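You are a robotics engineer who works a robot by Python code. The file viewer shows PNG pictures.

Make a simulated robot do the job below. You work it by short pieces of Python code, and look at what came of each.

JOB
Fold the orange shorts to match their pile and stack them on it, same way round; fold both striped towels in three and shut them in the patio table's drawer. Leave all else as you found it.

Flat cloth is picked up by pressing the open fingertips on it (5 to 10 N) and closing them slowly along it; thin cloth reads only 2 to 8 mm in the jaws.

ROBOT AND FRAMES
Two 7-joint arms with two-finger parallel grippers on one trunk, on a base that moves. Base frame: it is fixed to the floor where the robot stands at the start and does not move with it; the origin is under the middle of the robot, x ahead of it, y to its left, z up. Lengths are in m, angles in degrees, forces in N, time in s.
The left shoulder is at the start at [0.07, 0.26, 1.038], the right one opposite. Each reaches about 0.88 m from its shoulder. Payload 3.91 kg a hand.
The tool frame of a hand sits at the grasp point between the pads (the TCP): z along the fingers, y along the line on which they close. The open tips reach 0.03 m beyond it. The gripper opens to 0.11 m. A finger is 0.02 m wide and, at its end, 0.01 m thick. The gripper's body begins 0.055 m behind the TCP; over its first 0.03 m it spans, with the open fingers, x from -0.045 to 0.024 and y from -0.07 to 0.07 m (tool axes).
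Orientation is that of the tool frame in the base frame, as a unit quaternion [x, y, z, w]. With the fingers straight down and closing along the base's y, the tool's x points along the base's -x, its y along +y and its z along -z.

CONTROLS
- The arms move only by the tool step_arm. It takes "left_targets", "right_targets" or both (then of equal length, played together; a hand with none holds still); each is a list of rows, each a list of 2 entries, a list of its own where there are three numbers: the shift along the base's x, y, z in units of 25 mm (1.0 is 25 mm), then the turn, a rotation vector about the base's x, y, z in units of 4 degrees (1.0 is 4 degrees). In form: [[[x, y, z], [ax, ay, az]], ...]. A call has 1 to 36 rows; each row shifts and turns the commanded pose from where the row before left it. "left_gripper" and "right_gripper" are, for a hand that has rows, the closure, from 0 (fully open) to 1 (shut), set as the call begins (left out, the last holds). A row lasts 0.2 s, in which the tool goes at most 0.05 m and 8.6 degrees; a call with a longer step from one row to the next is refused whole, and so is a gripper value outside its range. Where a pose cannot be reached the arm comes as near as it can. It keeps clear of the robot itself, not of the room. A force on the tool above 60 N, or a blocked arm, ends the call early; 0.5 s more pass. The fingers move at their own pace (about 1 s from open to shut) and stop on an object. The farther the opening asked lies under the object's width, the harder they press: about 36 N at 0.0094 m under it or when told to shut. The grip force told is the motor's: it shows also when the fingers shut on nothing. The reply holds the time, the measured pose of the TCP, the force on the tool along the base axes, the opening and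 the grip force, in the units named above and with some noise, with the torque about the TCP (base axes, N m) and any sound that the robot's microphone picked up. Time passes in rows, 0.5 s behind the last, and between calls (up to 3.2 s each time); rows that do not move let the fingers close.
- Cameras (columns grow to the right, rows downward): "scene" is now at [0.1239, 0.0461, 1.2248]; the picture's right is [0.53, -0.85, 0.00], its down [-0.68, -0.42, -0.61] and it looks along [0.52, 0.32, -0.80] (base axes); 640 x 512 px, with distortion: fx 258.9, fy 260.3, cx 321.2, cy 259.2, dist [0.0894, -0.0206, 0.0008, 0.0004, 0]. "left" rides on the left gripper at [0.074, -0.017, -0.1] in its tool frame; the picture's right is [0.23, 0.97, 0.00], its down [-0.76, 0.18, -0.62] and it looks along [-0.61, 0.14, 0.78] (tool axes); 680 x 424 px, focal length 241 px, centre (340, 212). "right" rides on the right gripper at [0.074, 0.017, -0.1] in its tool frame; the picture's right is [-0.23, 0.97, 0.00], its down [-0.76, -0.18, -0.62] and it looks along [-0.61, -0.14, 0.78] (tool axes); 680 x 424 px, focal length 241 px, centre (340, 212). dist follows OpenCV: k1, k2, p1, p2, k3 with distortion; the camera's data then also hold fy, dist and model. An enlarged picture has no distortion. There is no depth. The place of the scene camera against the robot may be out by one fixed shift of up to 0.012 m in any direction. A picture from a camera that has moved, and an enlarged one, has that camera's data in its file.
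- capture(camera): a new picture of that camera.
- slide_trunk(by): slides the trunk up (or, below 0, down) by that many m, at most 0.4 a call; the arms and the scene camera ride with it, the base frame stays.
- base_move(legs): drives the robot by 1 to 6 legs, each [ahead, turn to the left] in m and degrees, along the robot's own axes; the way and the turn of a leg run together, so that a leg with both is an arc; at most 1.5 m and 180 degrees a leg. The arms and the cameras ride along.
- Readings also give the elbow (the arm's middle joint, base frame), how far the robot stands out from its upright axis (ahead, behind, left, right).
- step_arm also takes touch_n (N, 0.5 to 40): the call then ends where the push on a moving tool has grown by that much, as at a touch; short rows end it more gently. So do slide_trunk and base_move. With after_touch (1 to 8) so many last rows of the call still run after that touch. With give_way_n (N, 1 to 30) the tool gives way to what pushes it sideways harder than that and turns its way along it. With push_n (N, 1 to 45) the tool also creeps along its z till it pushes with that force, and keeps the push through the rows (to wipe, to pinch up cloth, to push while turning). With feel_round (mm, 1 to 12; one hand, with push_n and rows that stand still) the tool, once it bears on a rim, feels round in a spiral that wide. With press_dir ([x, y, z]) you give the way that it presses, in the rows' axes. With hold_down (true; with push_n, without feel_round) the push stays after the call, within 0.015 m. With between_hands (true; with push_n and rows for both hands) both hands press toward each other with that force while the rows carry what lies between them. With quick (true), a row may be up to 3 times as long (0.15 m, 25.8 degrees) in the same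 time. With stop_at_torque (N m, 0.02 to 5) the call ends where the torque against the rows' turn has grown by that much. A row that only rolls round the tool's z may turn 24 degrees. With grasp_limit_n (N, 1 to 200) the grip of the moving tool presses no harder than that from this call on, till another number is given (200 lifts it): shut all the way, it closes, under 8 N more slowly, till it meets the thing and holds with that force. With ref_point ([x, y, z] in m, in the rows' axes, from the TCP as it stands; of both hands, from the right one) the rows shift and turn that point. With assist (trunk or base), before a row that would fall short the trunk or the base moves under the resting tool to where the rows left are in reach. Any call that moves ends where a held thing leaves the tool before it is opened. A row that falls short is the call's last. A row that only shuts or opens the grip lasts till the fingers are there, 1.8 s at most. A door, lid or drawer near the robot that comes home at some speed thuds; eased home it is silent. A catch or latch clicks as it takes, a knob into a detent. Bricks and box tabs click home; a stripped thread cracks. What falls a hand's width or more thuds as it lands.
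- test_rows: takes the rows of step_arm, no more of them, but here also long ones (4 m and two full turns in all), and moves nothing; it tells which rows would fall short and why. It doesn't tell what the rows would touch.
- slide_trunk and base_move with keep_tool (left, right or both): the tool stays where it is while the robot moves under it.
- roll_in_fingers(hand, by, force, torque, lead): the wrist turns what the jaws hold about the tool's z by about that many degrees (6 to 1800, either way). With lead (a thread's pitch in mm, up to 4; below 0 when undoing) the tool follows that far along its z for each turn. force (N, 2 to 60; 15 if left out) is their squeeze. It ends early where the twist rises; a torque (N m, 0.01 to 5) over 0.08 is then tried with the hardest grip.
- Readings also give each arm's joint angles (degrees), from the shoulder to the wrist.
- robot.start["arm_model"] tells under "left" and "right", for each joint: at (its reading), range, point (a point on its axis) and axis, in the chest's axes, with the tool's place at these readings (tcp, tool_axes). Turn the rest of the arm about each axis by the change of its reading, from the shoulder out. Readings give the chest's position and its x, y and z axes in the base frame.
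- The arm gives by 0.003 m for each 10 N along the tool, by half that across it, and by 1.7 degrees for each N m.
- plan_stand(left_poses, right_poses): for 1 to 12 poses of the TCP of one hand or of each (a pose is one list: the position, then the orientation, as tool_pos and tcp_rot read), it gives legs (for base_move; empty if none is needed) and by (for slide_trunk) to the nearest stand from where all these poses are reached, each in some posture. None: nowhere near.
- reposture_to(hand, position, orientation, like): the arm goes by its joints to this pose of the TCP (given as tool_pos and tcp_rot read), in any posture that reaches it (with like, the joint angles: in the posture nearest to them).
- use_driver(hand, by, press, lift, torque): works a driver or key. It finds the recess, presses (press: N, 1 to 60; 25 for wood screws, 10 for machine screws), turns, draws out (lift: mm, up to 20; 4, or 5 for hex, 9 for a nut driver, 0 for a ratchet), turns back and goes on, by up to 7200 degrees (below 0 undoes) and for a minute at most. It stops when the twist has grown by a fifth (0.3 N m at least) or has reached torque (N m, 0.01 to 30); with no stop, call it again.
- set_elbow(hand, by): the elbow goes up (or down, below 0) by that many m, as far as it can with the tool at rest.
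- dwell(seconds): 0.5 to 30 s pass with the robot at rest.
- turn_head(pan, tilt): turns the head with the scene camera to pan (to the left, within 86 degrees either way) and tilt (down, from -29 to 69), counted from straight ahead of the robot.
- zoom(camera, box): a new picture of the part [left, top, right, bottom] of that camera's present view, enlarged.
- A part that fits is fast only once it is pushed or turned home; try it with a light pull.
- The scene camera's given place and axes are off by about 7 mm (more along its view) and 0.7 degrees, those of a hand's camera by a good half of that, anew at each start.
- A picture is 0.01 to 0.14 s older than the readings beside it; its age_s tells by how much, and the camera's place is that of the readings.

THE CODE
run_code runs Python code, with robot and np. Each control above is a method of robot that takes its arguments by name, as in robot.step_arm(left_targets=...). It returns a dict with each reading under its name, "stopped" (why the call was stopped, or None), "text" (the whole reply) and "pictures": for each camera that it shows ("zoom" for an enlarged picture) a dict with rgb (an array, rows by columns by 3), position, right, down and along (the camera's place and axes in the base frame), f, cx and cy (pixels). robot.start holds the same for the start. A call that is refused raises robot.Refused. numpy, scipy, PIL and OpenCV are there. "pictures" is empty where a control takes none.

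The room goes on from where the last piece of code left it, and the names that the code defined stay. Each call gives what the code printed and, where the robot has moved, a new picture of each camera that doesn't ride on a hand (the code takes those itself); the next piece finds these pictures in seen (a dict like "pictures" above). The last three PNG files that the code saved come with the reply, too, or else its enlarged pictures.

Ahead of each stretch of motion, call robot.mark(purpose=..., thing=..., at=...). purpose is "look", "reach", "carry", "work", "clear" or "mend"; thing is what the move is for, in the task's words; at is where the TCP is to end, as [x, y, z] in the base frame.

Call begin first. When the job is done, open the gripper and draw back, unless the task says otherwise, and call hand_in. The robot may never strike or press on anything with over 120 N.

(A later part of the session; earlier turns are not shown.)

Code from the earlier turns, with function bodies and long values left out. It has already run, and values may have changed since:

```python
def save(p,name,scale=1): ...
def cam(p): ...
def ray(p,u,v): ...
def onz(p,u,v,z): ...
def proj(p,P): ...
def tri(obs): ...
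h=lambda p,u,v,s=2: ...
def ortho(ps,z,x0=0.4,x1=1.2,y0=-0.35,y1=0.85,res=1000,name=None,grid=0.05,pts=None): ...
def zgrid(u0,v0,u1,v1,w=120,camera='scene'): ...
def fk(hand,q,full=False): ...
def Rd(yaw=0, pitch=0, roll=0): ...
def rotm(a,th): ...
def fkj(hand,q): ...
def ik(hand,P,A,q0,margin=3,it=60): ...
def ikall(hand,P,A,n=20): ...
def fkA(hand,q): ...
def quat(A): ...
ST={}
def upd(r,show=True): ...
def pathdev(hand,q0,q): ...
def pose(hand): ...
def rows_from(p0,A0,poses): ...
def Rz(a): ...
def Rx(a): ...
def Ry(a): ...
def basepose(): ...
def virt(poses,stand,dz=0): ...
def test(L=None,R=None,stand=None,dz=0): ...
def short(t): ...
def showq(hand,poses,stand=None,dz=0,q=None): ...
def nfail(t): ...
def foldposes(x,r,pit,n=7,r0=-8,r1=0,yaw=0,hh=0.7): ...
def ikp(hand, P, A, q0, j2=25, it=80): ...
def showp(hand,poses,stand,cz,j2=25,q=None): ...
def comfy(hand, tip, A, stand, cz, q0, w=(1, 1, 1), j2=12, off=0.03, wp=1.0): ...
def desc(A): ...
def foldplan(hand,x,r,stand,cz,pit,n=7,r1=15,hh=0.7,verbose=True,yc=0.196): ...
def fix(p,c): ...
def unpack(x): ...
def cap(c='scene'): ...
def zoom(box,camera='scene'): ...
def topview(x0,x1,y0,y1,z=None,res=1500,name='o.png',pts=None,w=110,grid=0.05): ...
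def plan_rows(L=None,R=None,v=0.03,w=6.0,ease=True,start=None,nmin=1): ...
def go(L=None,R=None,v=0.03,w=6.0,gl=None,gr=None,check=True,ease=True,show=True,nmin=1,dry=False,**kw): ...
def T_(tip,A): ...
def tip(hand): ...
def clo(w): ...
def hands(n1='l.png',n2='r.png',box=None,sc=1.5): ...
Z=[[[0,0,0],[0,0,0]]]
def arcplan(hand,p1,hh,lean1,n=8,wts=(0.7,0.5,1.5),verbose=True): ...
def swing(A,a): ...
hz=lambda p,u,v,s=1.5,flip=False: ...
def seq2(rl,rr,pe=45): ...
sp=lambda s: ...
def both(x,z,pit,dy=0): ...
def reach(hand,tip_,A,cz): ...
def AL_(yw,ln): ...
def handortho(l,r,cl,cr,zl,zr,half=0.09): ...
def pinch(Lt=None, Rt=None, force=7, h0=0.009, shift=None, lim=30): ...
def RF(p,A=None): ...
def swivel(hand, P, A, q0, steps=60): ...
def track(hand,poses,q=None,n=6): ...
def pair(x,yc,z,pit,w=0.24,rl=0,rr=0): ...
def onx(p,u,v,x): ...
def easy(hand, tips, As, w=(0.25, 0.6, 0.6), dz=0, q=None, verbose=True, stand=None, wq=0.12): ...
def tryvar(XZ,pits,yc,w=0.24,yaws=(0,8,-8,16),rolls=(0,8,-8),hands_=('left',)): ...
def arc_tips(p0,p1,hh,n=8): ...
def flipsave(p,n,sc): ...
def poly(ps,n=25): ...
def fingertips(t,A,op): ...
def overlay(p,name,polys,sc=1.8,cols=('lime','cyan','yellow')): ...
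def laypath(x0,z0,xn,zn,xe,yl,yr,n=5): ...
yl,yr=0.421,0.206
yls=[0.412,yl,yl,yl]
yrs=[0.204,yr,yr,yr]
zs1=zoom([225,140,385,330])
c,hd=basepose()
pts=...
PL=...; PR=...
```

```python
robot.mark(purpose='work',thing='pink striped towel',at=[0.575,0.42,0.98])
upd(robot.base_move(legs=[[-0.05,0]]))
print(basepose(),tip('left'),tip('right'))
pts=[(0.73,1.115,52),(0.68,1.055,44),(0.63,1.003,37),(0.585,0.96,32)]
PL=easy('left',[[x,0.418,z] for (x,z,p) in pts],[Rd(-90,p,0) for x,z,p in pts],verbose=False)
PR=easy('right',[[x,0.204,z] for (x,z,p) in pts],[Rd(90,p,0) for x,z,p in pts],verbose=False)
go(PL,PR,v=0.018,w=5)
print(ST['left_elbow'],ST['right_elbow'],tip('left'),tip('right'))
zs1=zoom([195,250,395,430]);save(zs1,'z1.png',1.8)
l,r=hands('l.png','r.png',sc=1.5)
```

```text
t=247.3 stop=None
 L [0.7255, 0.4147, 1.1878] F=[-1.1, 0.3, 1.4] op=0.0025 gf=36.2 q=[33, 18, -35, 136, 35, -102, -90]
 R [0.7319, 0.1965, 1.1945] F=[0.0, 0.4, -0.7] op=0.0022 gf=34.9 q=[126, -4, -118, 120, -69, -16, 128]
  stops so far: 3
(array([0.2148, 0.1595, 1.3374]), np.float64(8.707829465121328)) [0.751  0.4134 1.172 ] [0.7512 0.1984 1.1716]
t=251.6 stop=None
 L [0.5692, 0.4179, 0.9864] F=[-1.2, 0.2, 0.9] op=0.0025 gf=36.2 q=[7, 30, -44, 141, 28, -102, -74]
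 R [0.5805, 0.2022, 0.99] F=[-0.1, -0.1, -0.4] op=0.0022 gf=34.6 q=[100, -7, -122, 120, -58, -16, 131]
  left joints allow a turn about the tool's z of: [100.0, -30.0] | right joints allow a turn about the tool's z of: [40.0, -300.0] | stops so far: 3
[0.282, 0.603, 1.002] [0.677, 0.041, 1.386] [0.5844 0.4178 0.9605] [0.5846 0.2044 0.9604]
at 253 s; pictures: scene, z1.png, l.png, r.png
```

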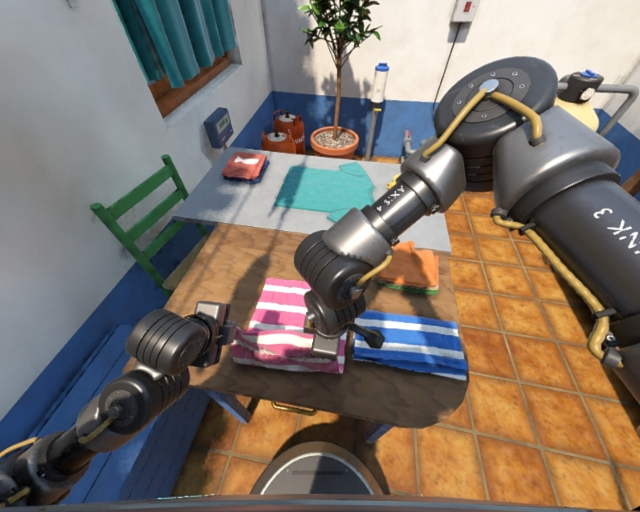

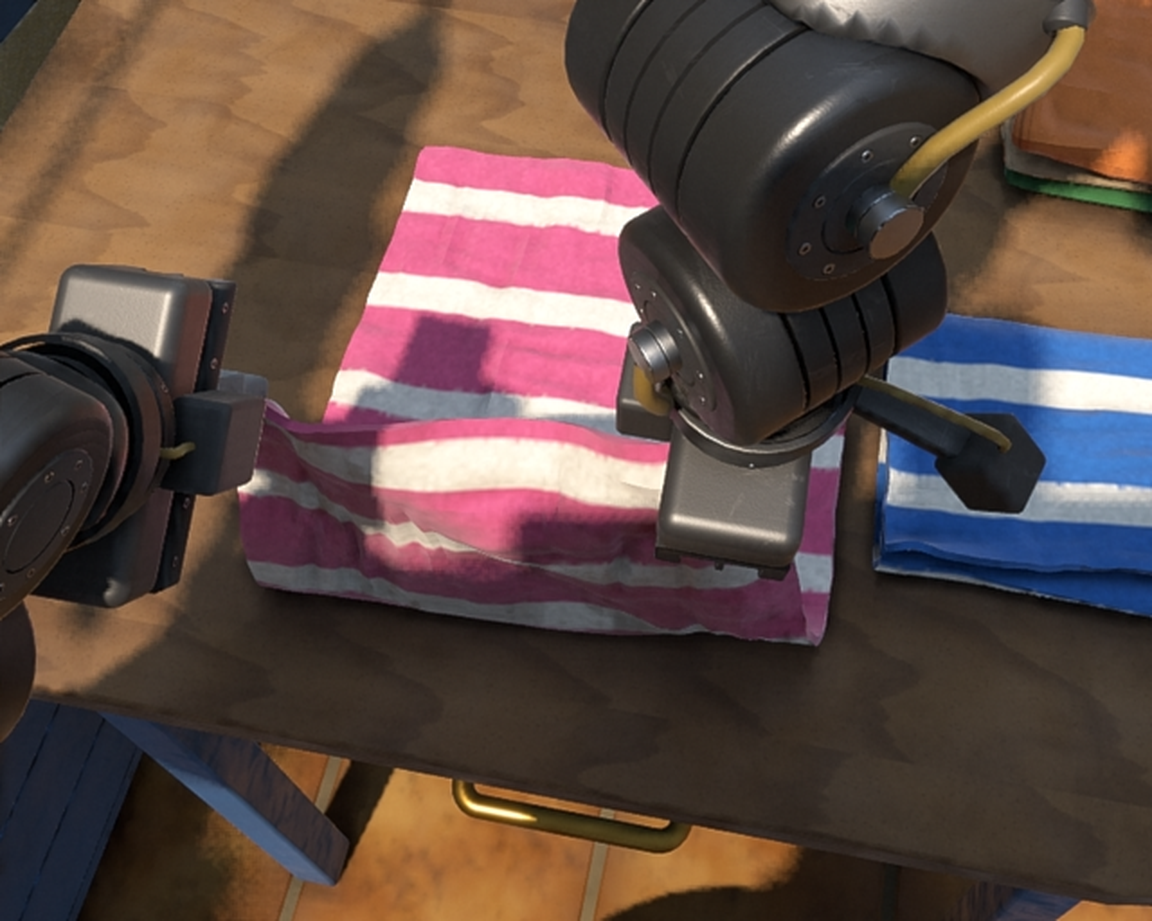

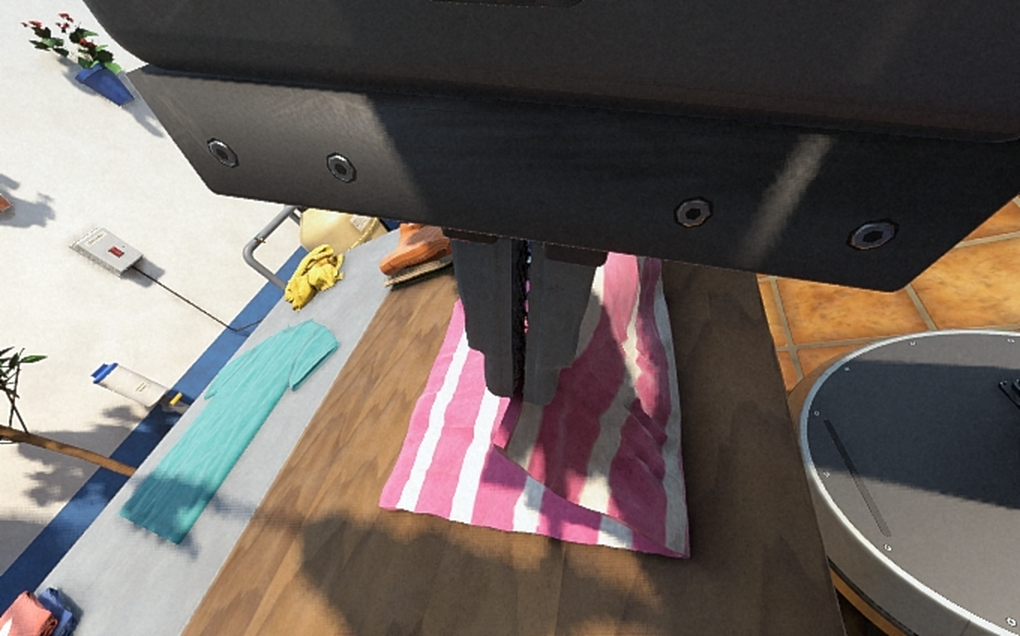

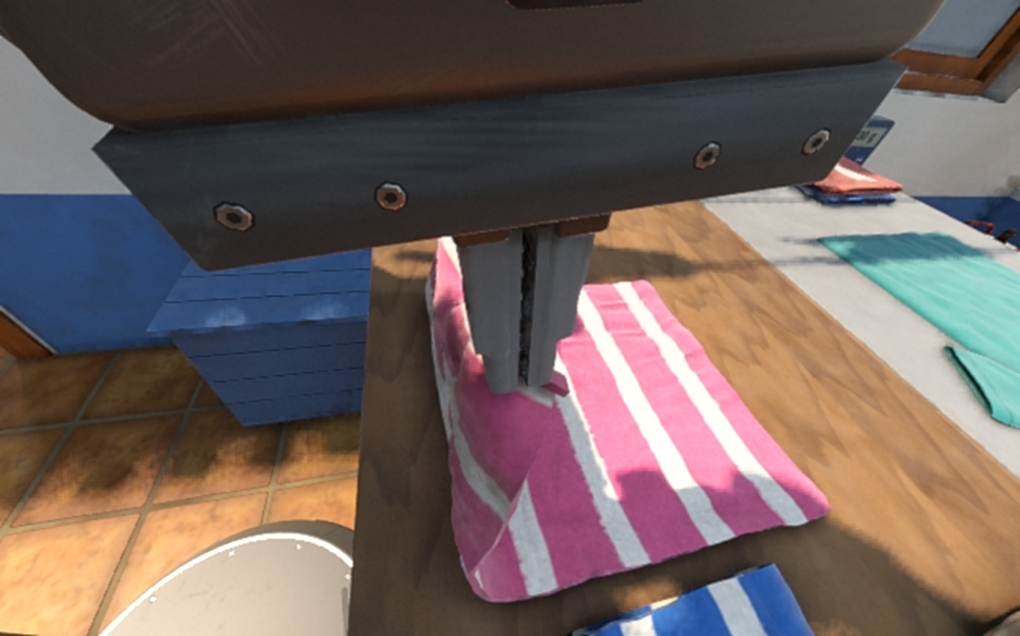

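```python
z=0.788
for nm,(u,v) in dict(farL=(421,147),farM=(620,167),s1a=(413,181),s1b=(402,211),s2a=(378,272),s2b=(366,304),s3a=(339,370),s3b=(328,402),bendL=(258,587),bendR=(818,645)).items(): print(nm,onz(*h(zs1,u,v,1.8),z if 'bend' not in nm else 0.80).round(4))
print('right cam')
for nm,(u,v) in dict(farR=(830,510),s1a=(808,522),s1b=(787,527),s2a=(735,539),s2b=(708,545),s3a=(650,563),s3b=(627,568),s4a=(558,588),s4b=(528,596),bend=(480,598),farL=(646,281)).items(): print(nm,onz(*hz(r,u,v,1.5,True),z if 'bend' not in nm else 0.797).round(4))
print('left cam')
for nm,(u,v) in dict(farL=(380,507),s1a=(396,509),s1b=(414,512),s2a=(449,520),s2b=(471,524),s3a=(513,531),s3b=(536,535),s4a=(600,543),s4b=(630,548),bend=(688,557)).items(): print(nm,onz(*hz(l,u,v,1.5,True),z if 'bend' not in nm else 0.80).round(4))
```

```text
farL [0.8478 0.4415 0.788 ]
farM [0.8537 0.3089 0.788 ]
s1a [0.8209 0.4388 0.788 ]
s1b [0.7975 0.439  0.788 ]
s2a [0.7521 0.4402 0.788 ]
s2b [0.7295 0.4405 0.788 ]
s3a [0.6851 0.4423 0.788 ]
s3b [0.6648 0.442  0.788 ]
bendL [0.5551 0.4392 0.8   ]
bendR [0.573  0.1494 0.8   ]
right cam
farR [0.8643 0.1521 0.788 ]
s1a [0.8372 0.1484 0.788 ]
s1b [0.8163 0.1489 0.788 ]
s2a [0.7676 0.1504 0.788 ]
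s2b [0.7438 0.1513 0.788 ]
s3a [0.6938 0.1502 0.788 ]
s3b [0.6759 0.151  0.788 ]
s4a [0.6241 0.1505 0.788 ]
s4b [0.6032 0.1507 0.788 ]
bend [0.5717 0.1554 0.797 ]
farL [0.8521 0.4475 0.788 ]
left cam
farL [0.8403 0.4397 0.788 ]
s1a [0.8166 0.439  0.788 ]
s1b [0.7913 0.4389 0.788 ]
s2a [0.7465 0.4404 0.788 ]
s2b [0.7218 0.4405 0.788 ]
s3a [0.68   0.4402 0.788 ]
s3b [0.6596 0.4402 0.788 ]
s4a [0.6103 0.4383 0.788 ]
s4b [0.5901 0.4382 0.788 ]
bend [0.5536 0.4398 0.8   ]
at 253 s; pictures: none, as the robot has not moved
```

```python
pts=[(0.556,0.932,27),(0.592,0.908,26),(0.632,0.876,26),(0.665,0.838,27),(0.686,0.806,28)]
PL=easy('left',[[x-0.003,0.414,z] for (x,z,p) in pts],[Rd(-90,p,0) for x,z,p in pts],verbose=False)
PR=easy('right',[[x+0.003,0.200,z] for (x,z,p) in pts],[Rd(90,p,0) for x,z,p in pts],verbose=False)
robot.mark(purpose='work',thing='pink striped towel',at=PL[-1][0].round(3).tolist())
go(PL,PR,v=0.016,w=5)
print(ST['left_elbow'],ST['right_elbow'],tip('left'),tip('right'),desc(pose('left')[1]),desc(pose('right')[1]))
zs1=zoom([215,260,375,400]);save(zs1,'z1.png',1.8)
l,r=hands('l.png','r.png',sc=1.5)
```

```text
t=256.7 stop=None
 L [0.67, 0.4119, 0.8327] F=[-1.4, -0.2, 0.8] op=0.0025 gf=35.7 q=[3, 4, -23, 102, 27, -78, -101]
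 R [0.6754, 0.199, 0.8328] F=[-0.2, 0.0, 0.1] op=0.0022 gf=34.5 q=[73, -5, -125, 89, -63, -42, 106]
  left joints allow a turn about the tool's z of: [240.0, -50.0] | right joints allow a turn about the tool's z of: [270.0, -290.0] | stops so far: 3
[0.288, 0.445, 0.96] [0.663, 0.023, 1.209] [0.6832 0.4136 0.8058] [0.6885 0.1995 0.8058] lean x  26 y   3 yaw  -90 ytilt  26 lean x  26 y   1 yaw   90 ytilt -26
at 257 s; pictures: scene, z1.png, l.png, r.png
```

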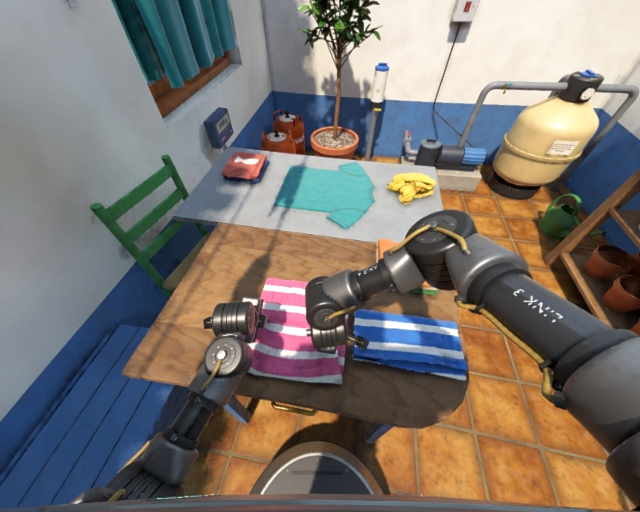

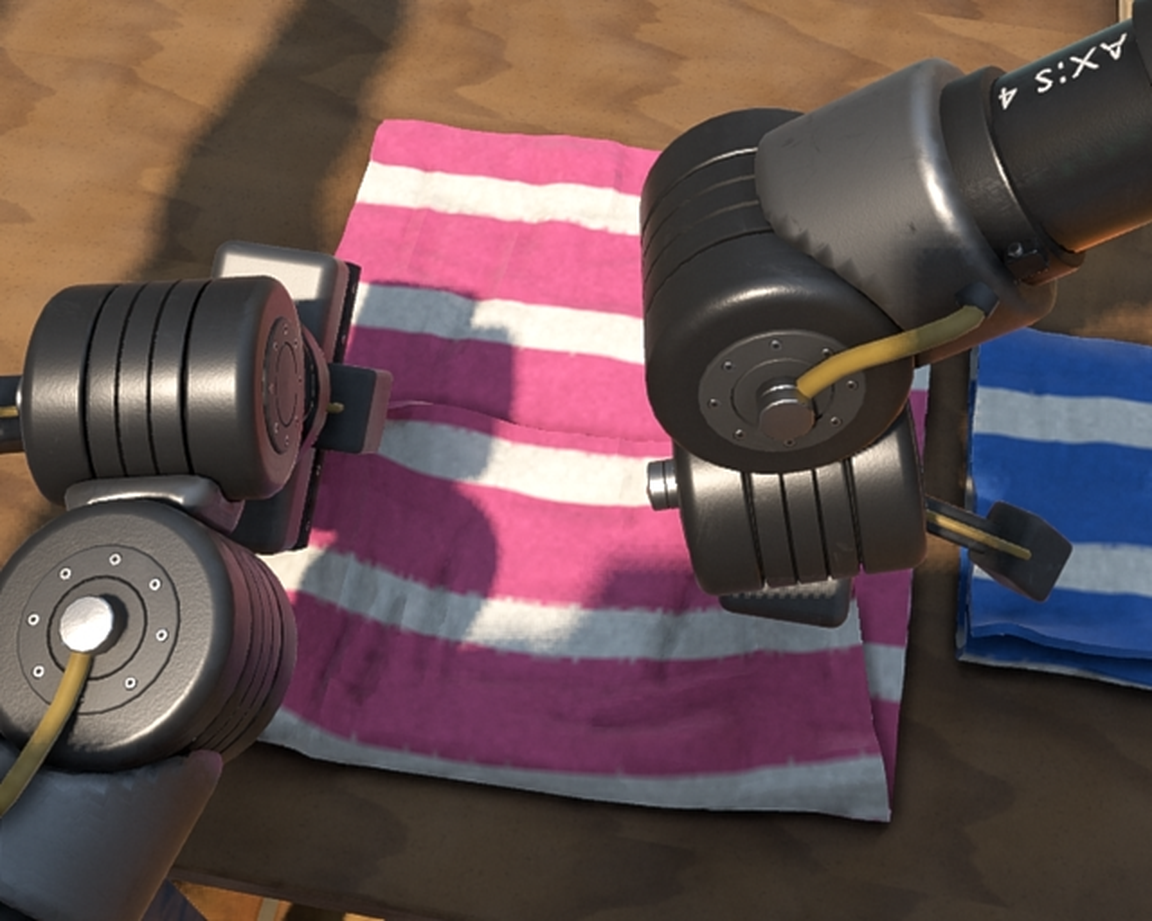

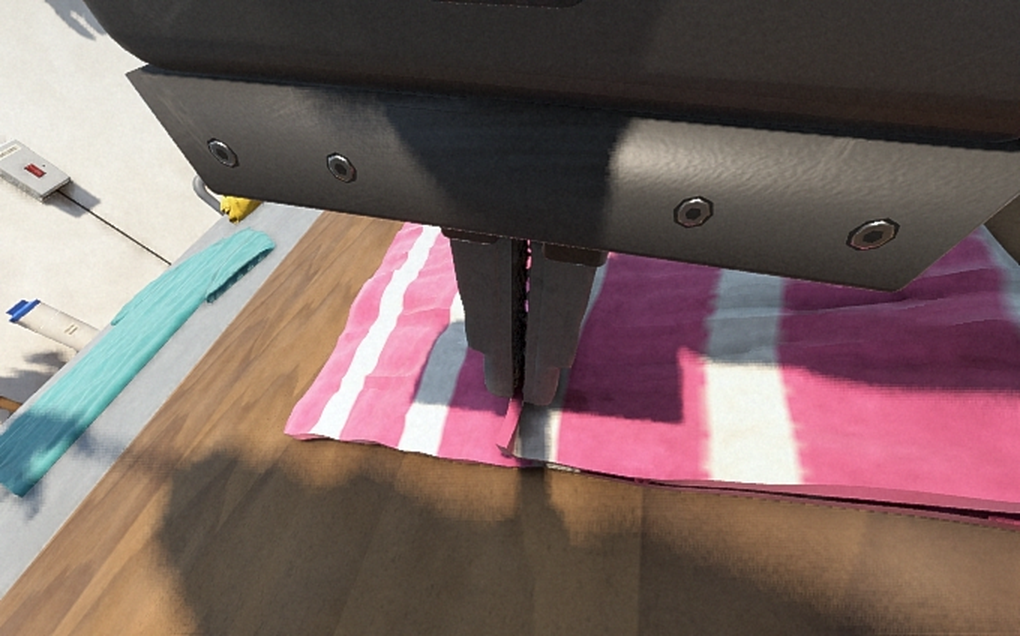

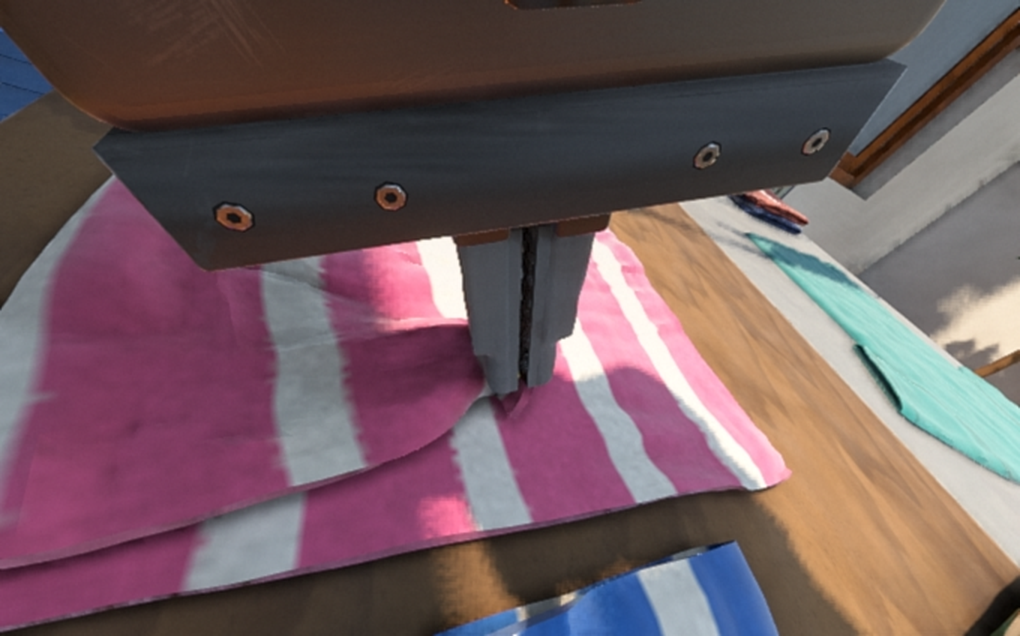

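```python
zr9=zoom([250,100,430,212],'right');flipsave(zr9,'r2.png',1.8)
for nm,(u,v) in dict(e1=(290,488),e2=(365,470),e3=(440,437),e4=(480,398),b1=(185,595),b2=(298,575),b3=(480,535)).items(): print(nm,onz(*hz(r,u,v,1.5,True),0.795 if nm[0]=='e' else 0.788).round(4))
for nm,(u,v) in dict(creaseR=(890,820),creaseM=(600,800),creaseL=(265,740),hemM=(600,437),farL=(381,121)).items(): print(nm,onz(*h(zs1,u,v,1.8),0.792).round(4))
```

```text
e1 [0.6158 0.1677 0.795 ]
e2 [0.6352 0.1712 0.795 ]
e3 [0.66   0.1809 0.795 ]
e4 [0.6785 0.1968 0.795 ]
b1 [0.5976 0.1481 0.788 ]
b2 [0.6204 0.148  0.788 ]
b3 [0.6724 0.15   0.788 ]
creaseR [0.5516 0.1447 0.792 ]
creaseM [0.5406 0.2587 0.792 ]
creaseL [0.5414 0.3966 0.792 ]
hemM [0.6918 0.2912 0.792 ]
farL [0.845  0.4392 0.792 ]
at 257 s; pictures: r2.png
```

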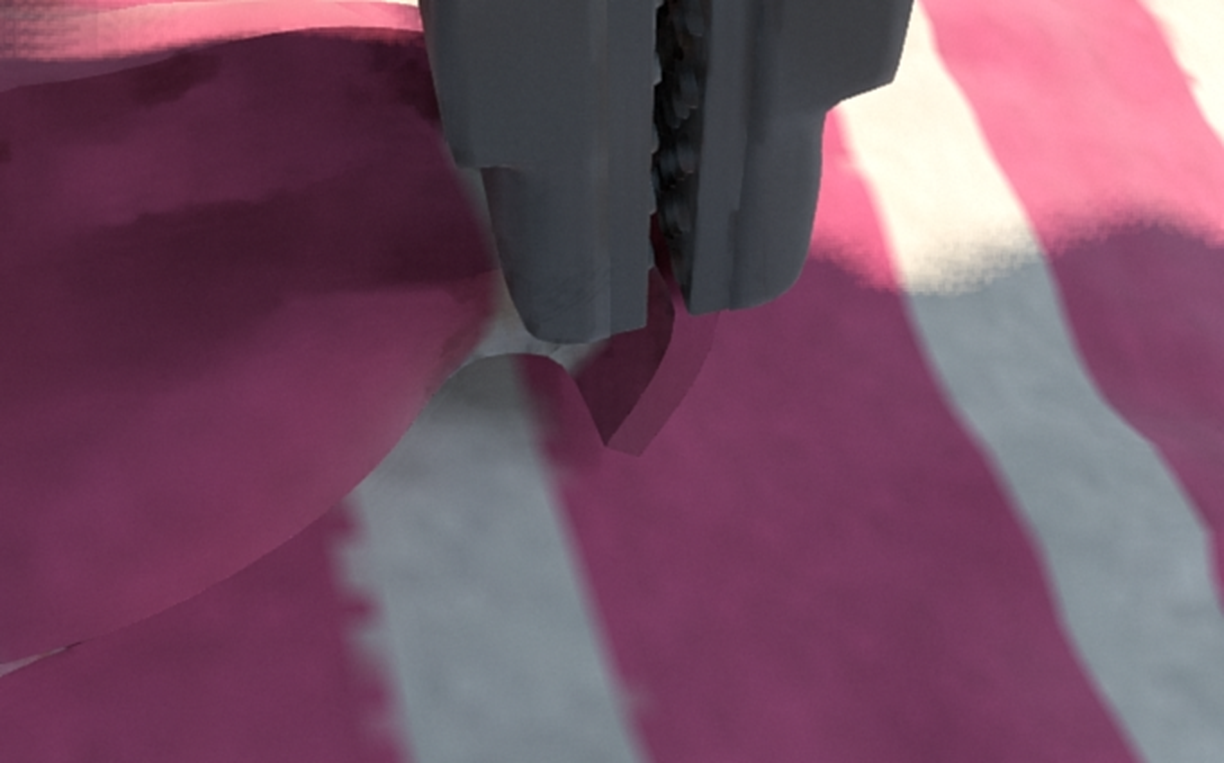

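```python
tl,tr=tip('left'),tip('right');Al,Ar=pose('left')[1],pose('right')[1]
go([T_(tl+[0,-0.003,0],Al)],[T_(tr+[0.003,-0.015,0],Ar)],v=0.008,show=False)
tl,tr=tip('left'),tip('right');print(tl,tr,ST['right_opening'],ST['right_force'])
robot.mark(purpose='clear',thing='pink striped towel',at=[0.74,0.42,0.86])
upd(robot.step_arm(left_targets=Z*2,right_targets=Z*2,left_gripper=clo(0.022),right_gripper=clo(0.022)),False)
L=[T_(tl+[0.012,0.002,-0.001],Al),T_(tl+[0.032,0.004,0.003],Al),T_(tl+[0.06,0.008,0.035],Al)]
R=[T_(tr+[0.012,-0.003,-0.001],Ar),T_(tr+[0.032,-0.008,0.003],Ar),T_(tr+[0.06,-0.01,0.035],Ar)]
go(L,R,v=0.012)
l,r=hands('l.png','r.png',sc=1.5)
zs1=zoom([215,260,375,400]);save(zs1,'z1.png',1.8)
```

```text
[0.6828 0.4108 0.8057] [0.6912 0.1847 0.8064] 0.0022 [-0.3, 0.3, -0.3]
t=260.6 stop=None
 L [0.7301, 0.4169, 0.8675] F=[-1.6, 0.5, 0.5] op=0.0225 gf=0.2 q=[12, 2, -21, 97, 24, -82, -100]
 R [0.7385, 0.1736, 0.8681] F=[-0.2, 0.1, -0.4] op=0.0221 gf=0.0 q=[79, 1, -124, 90, -58, -36, 98]
  left joints allow a turn about the tool's z of: [240.0, -70.0] | right joints allow a turn about the tool's z of: [280.0, -280.0] | stops so far: 3
at 261 s; pictures: scene, l.png, r.png, z1.png
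```

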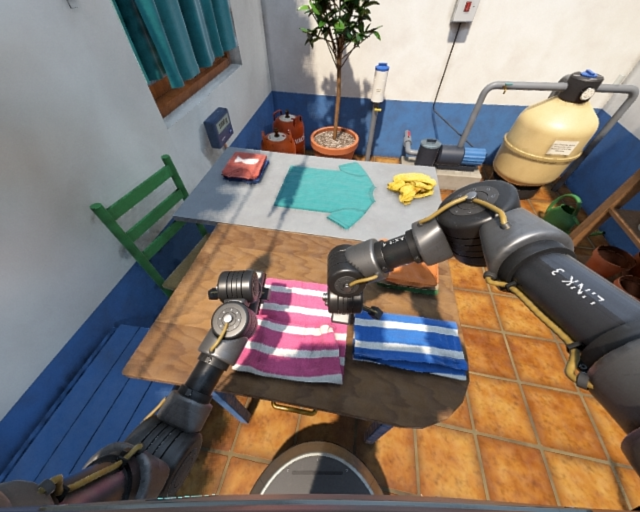

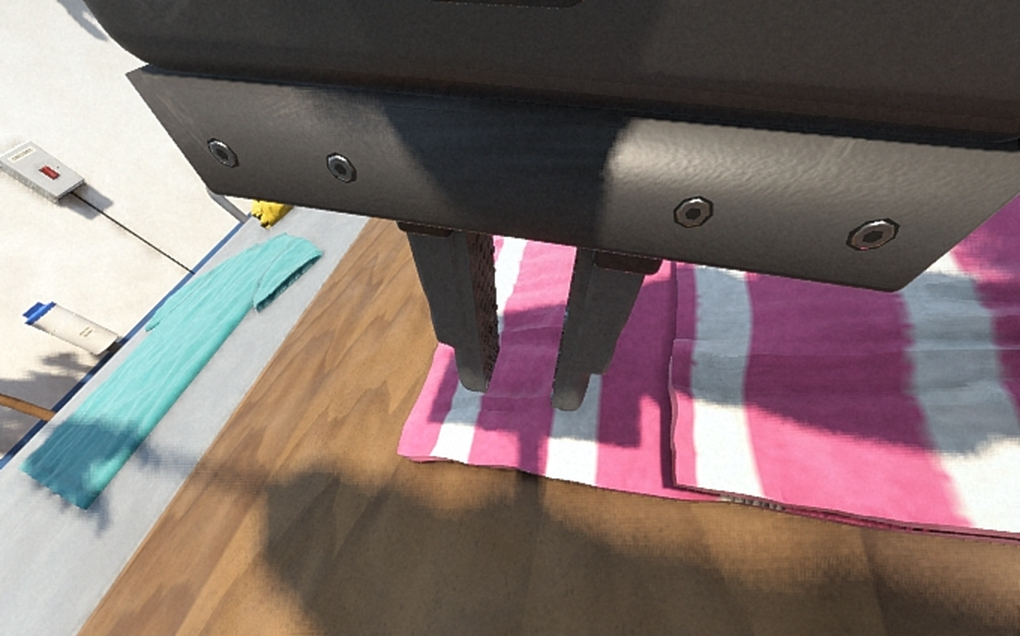

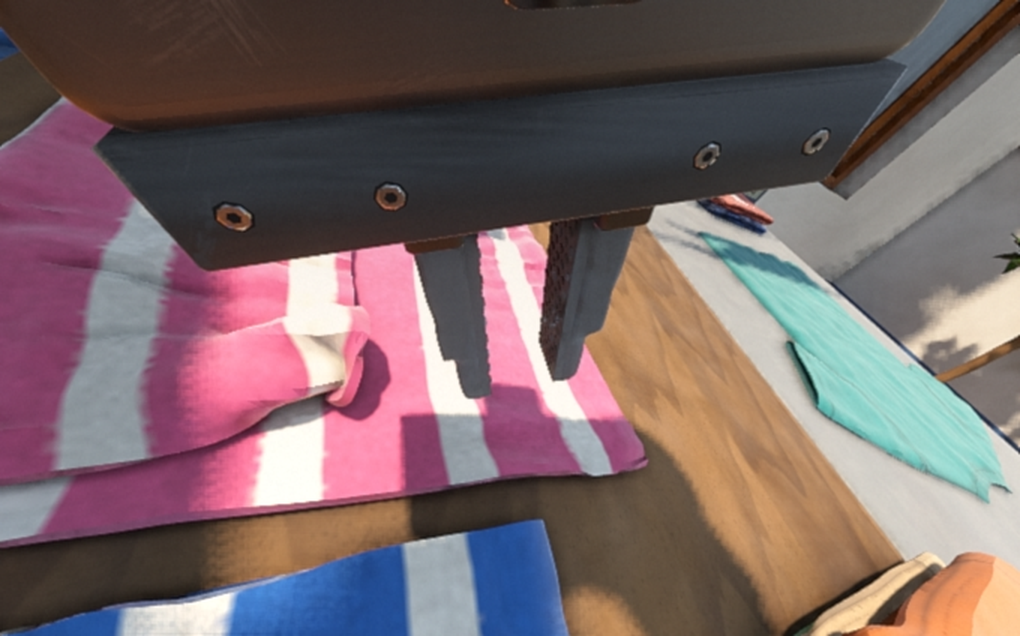

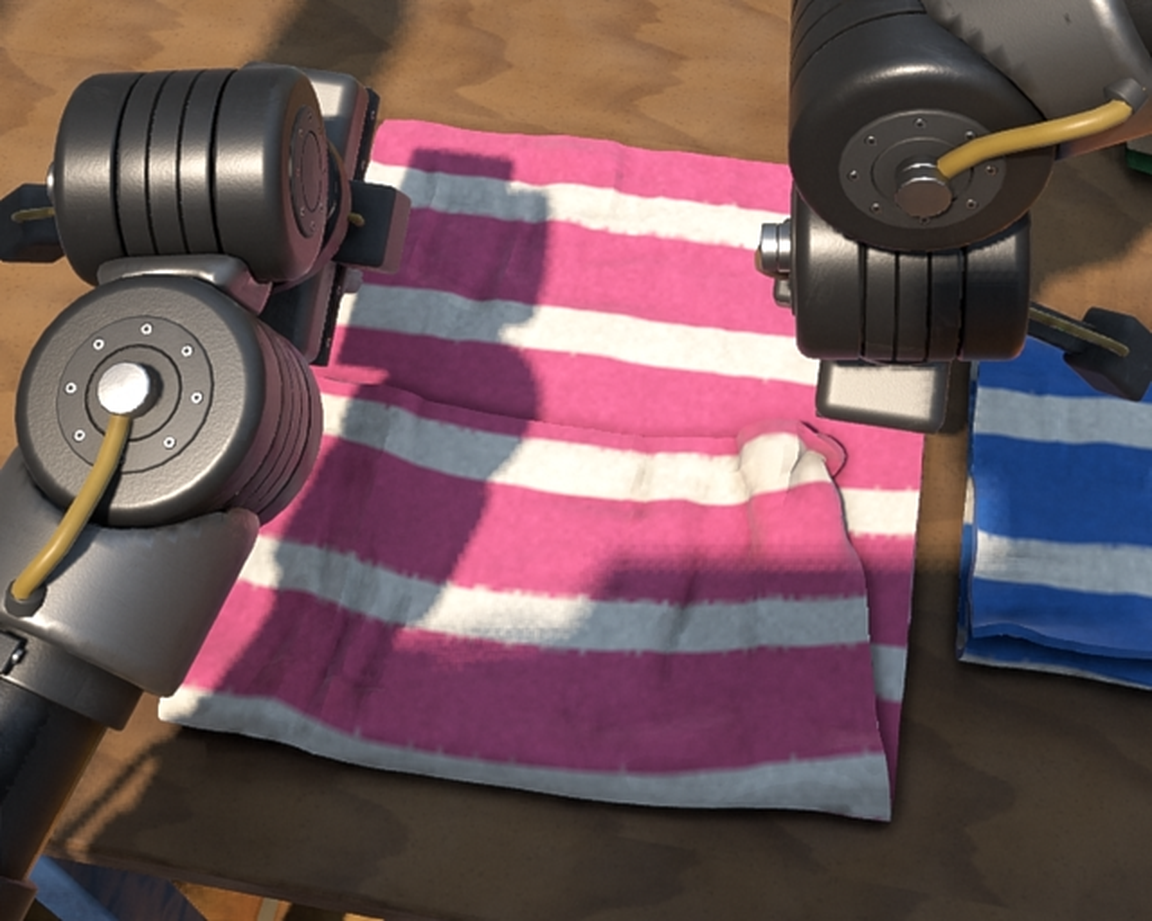

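```python
zr9=zoom([385,135,505,230],'right');flipsave(zr9,'r2.png',1.8)
uv=proj(cap(),[[0.69,0.2,0.8]])[0];print(uv)
zs2=zoom([uv[0]-25,uv[1]-20,uv[0]+25,uv[1]+20]);save(zs2,'z2.png',1.6)
```

```text
[328.7405 329.2031]
at 261 s; pictures: r2.png, z2.png
```

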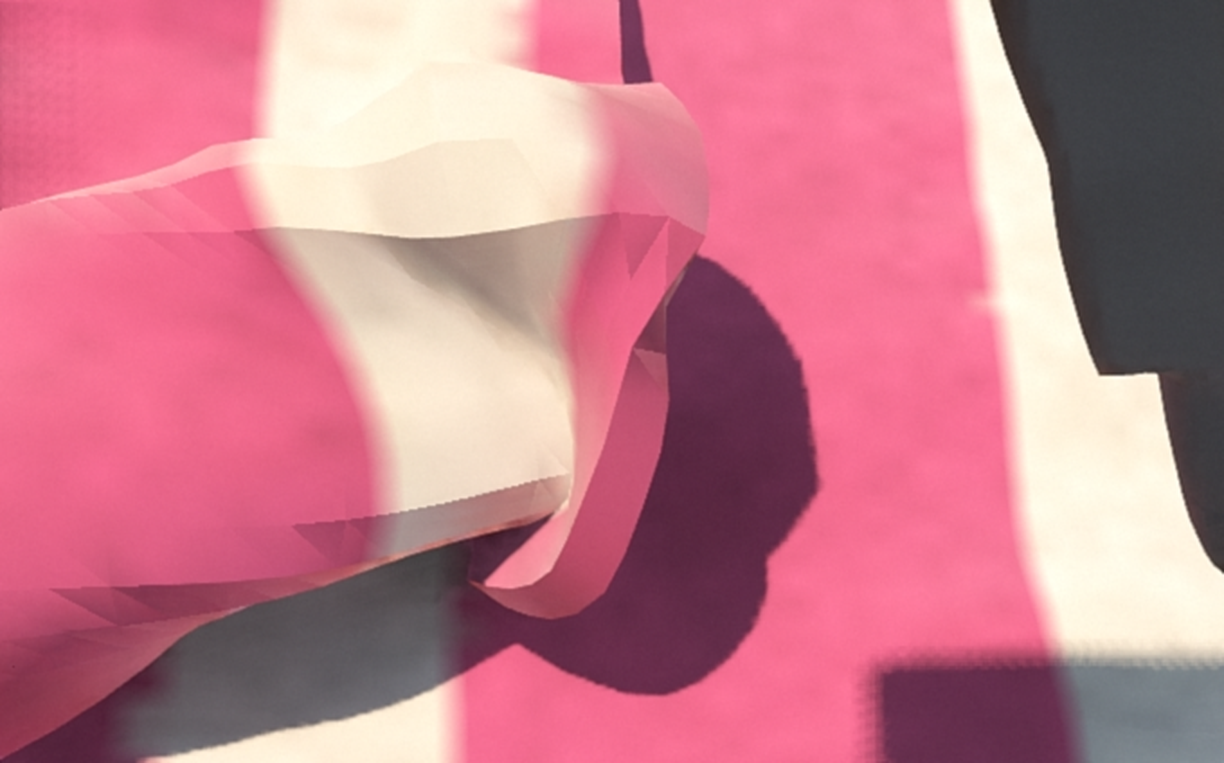

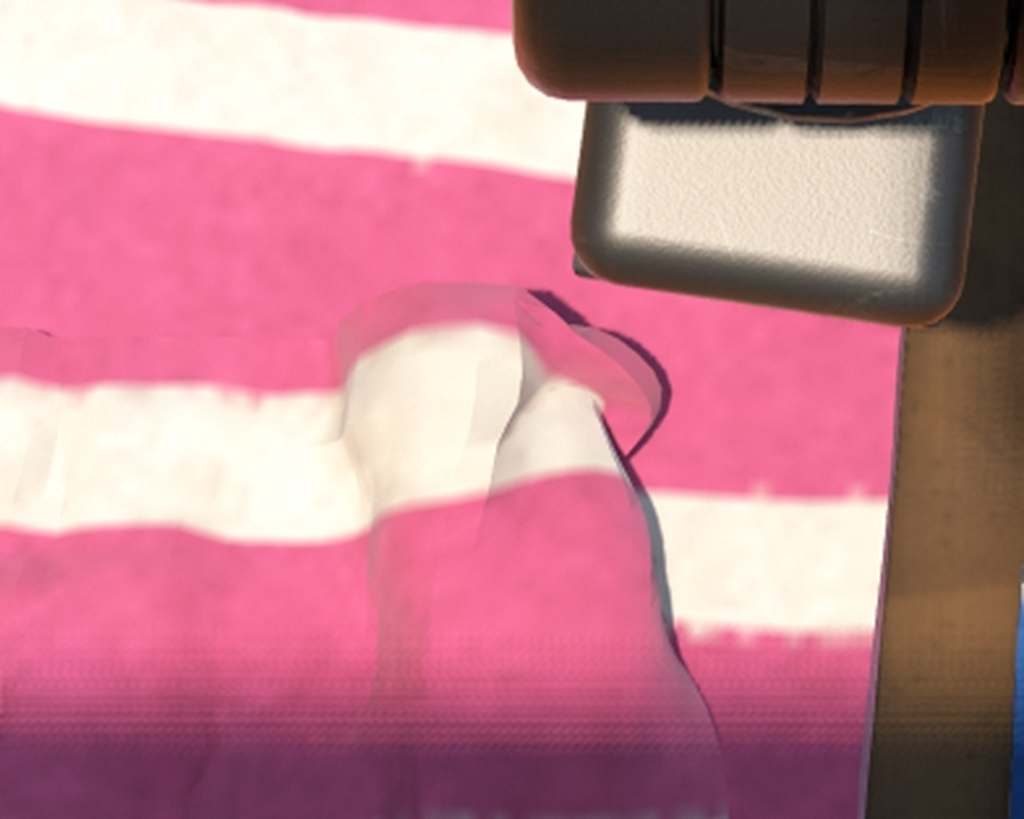

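```python
for nm,a,b in [('kink',(700,235),(525,292)),('bulge',(580,612),(668,405)),('stripe end',(565,480),(602,402)),('stripe/arch',(590,215),(520,335)),('long edge',(378,555),(618,475)),('arch far',(660,85),(400,288))]:
    print(nm,tri([hz(zr9,*a,1.8,True),h(zs2,*b,1.6)]))
print(onz(*h(zs2,890,500,1.6),0.788),onz(*h(zs2,330,340,1.6),0.792),onz(*hz(zr9,480,582,1.8,True),0.79))
print(tip('right'),desc(pose('right')[1]))
```

```text
kink (array([0.6981, 0.2026, 0.8254]), [0.0011, 0.0011])
bulge (array([0.693 , 0.1805, 0.8065]), [0.0011, 0.0011])
stripe end (array([0.6909, 0.1901, 0.8093]), [0.0013, 0.0013])
stripe/arch (array([0.6903, 0.2023, 0.8271]), [0.0008, 0.0008])
long edge (array([0.68  , 0.1857, 0.8068]), [0.0, 0.0])
arch far (array([0.6957, 0.2202, 0.8237]), [0.0002, 0.0002])
[0.6913 0.146  0.788 ] [0.701 0.231 0.792] [0.6877 0.1933 0.79  ]
[0.7516 0.1741 0.8411] lean x  26 y   1 yaw   90 ytilt -26
at 261 s; pictures: none, as the robot has not moved
```

```python
A8=Rd(90,8,0)
robot.mark(purpose='mend',thing='pink striped towel',at=[0.688,0.183,0.826])
ALf=Rd(-90,16,0)
go([T_([0.80,0.422,0.845],Rd(-90,20,0)),T_([0.835,0.422,0.835],ALf),T_([0.836,0.422,0.825],ALf)],
   [T_([0.705,0.176,0.838],Rd(90,14,0)),T_([0.692,0.182,0.822],A8),T_([0.692,0.183,0.7955],A8)],v=0.015,gl=clo(0.034),gr=clo(0.038))
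zr9=zoom([250,100,430,212],'right');flipsave(zr9,'r2.png',1.5)
```

```text
t=263.0 stop=None
 L [0.828, 0.4227, 0.8546] F=[-1.0, 0.0, 1.0] op=0.0346 gf=0.0 q=[30, -7, -7, 66, 15, -81, -104]
 R [0.6879, 0.184, 0.8253] F=[-0.5, -0.1, 0.2] op=0.0382 gf=0.0 q=[74, 1, -121, 82, -57, -20, 91]
  left joints allow a turn about the tool's z of: [230.0, -60.0] | right joints allow a turn about the tool's z of: [100.0, -280.0] | stops so far: 3
at 263 s; pictures: scene, r2.png
```

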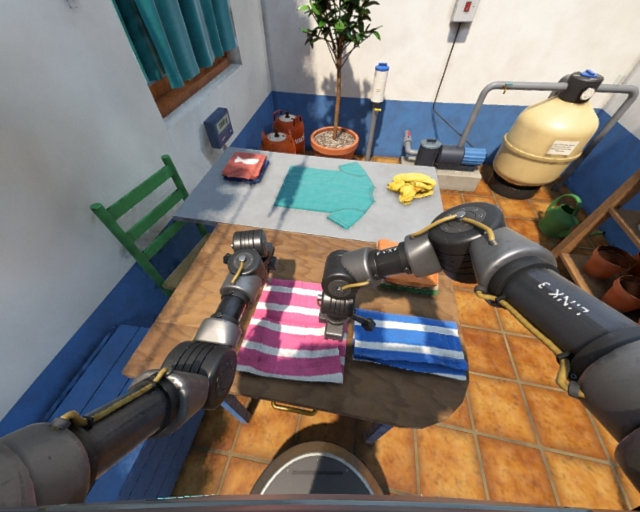

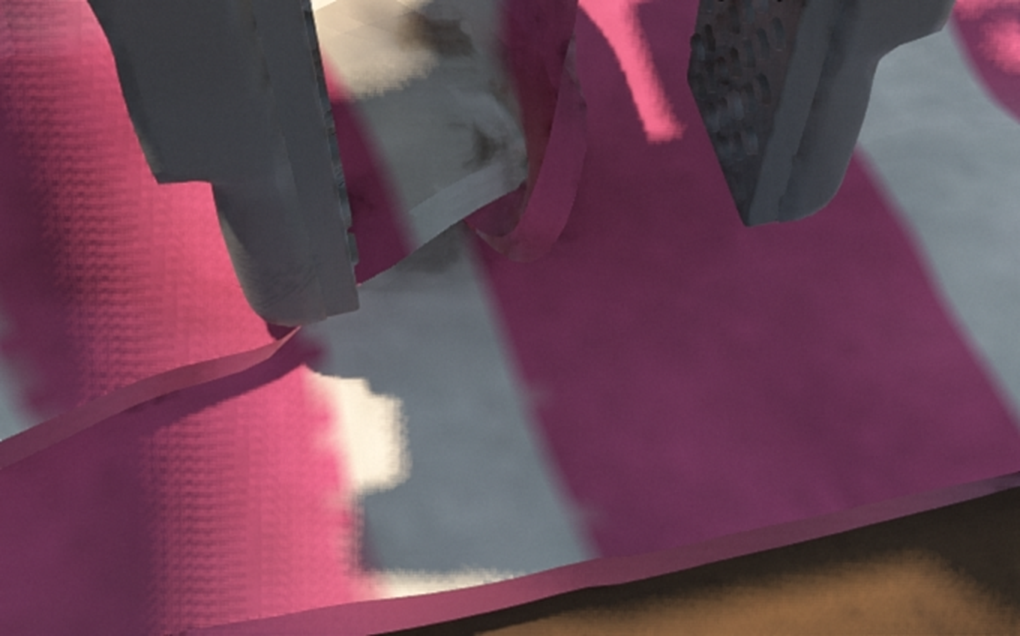

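```python
upd(robot.step_arm(right_targets=Z*5,right_gripper=1,grasp_limit_n=12),False);print(ST['right_opening'],ST['right_finger_force'])
zr9=zoom([250,100,430,212],'right');flipsave(zr9,'l2.png',1.5)
if ST['right_opening']>0.001:
    go(None,[T_([0.693,0.175,0.806],A8),T_([0.695,0.160,0.806],A8),T_([0.696,0.155,0.802],A8)],v=0.01)
zr10=zoom([200,70,480,245],'right');flipsave(zr10,'r2.png',1.5)
zs2=zoom([290,300,370,364]);save(zs2,'z2.png',1.6)
```

```text
0.0032 11.9
t=267.9 stop=None
 L [0.8276, 0.4224, 0.8543] F=[-1.0, 0.1, 0.9] op=0.0346 gf=0.0 q=[30, -7, -7, 66, 15, -81, -104]
 R [0.6919, 0.1553, 0.8317] F=[-0.3, 0.3, -0.1] op=0.0032 gf=12.0 q=[76, 5, -122, 87, -56, -20, 91]
  right joints allow a turn about the tool's z of: [100.0, -270.0] | stops so far: 3
at 268 s; pictures: scene, l2.png, r2.png, z2.png
```

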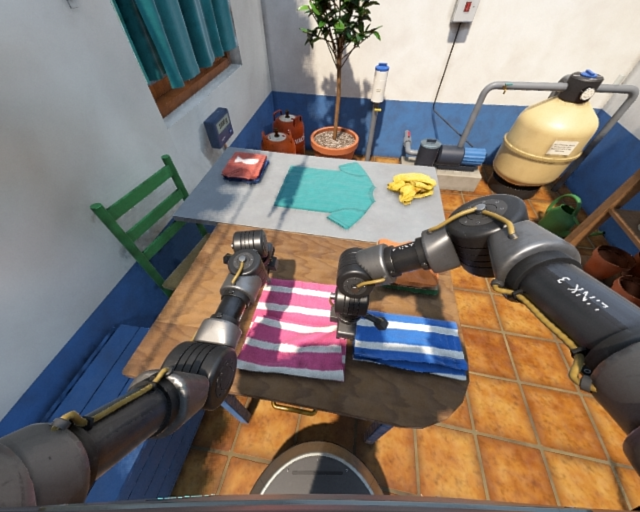

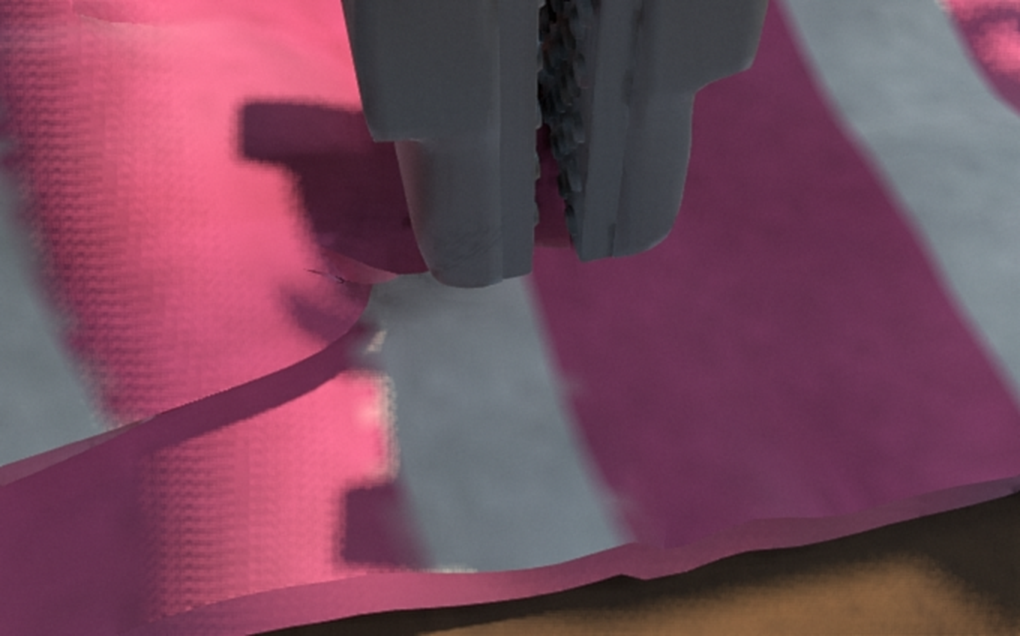

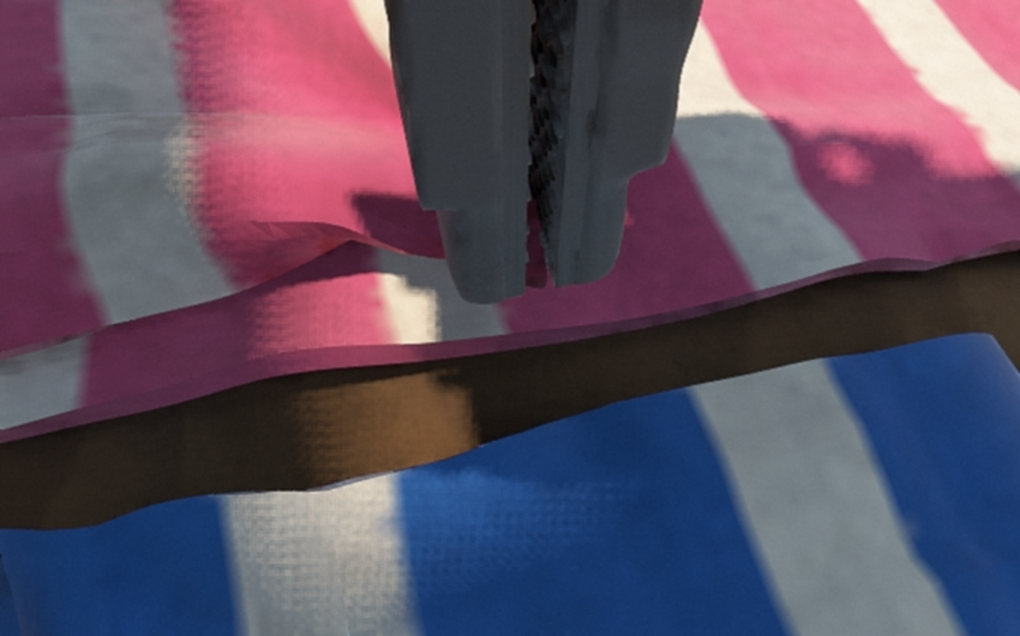

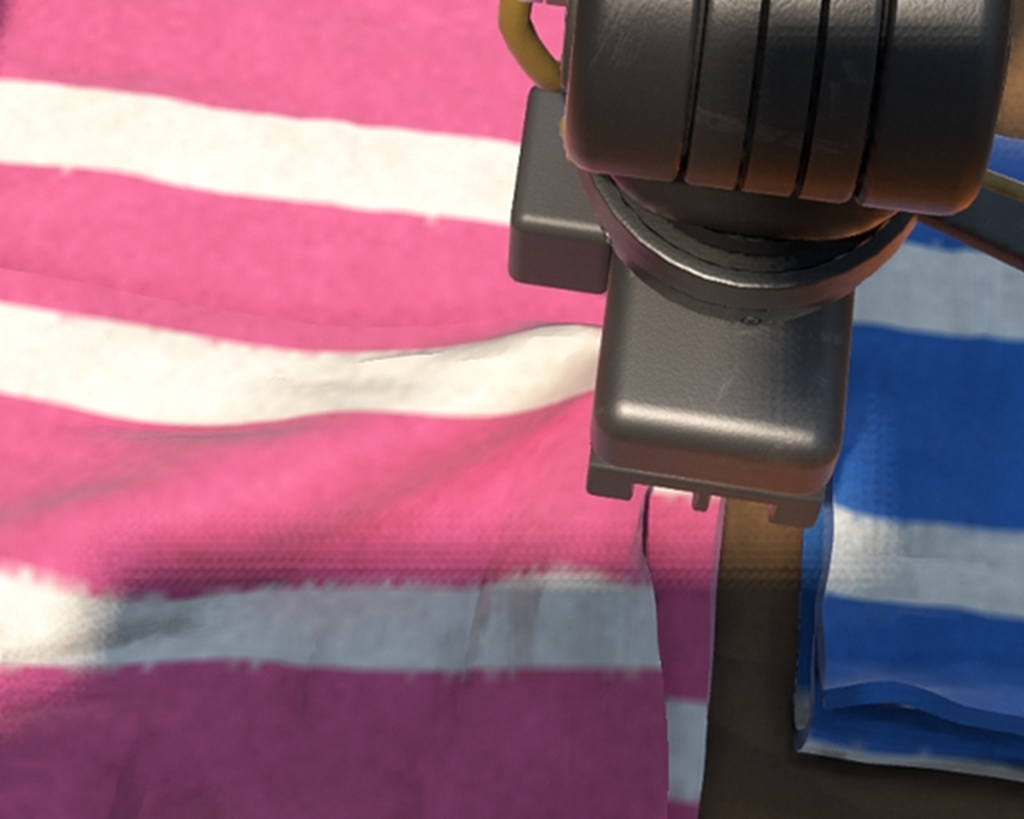

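```python
go(None,[T_([0.686,0.156,0.799],A8)],v=0.008,show=False)
robot.mark(purpose='clear',thing='pink striped towel',at=[0.84,0.175,0.855])
upd(robot.step_arm(right_targets=Z*3,right_gripper=clo(0.034),grasp_limit_n=30),False)
ARf=Rd(90,17,0)
go(None,[T_([0.692,0.146,0.803],A8),T_([0.712,0.14,0.83],A8),T_([0.78,0.16,0.845],Rd(90,14,0)),T_([0.85,0.173,0.835],ARf),T_([0.852,0.173,0.825],ARf)],v=0.018)
l,r=hands('l.png','r.png',sc=1.5)
zs1=zoom([215,260,375,400]);save(zs1,'z1.png',1.8)
```

```text
t=273.3 stop=None
 L [0.8276, 0.4227, 0.8542] F=[-1.0, -0.1, 0.6] op=0.0346 gf=0.0 q=[30, -7, -7, 66, 15, -81, -104]
 R [0.8433, 0.1733, 0.8532] F=[-0.2, -0.1, -0.1] op=0.0344 gf=0.2 q=[78, -1, -123, 58, -50, -10, 73]
  right joints allow a turn about the tool's z of: [260.0, -260.0] | stops so far: 3
at 273 s; pictures: scene, l.png, r.png, z1.png
```

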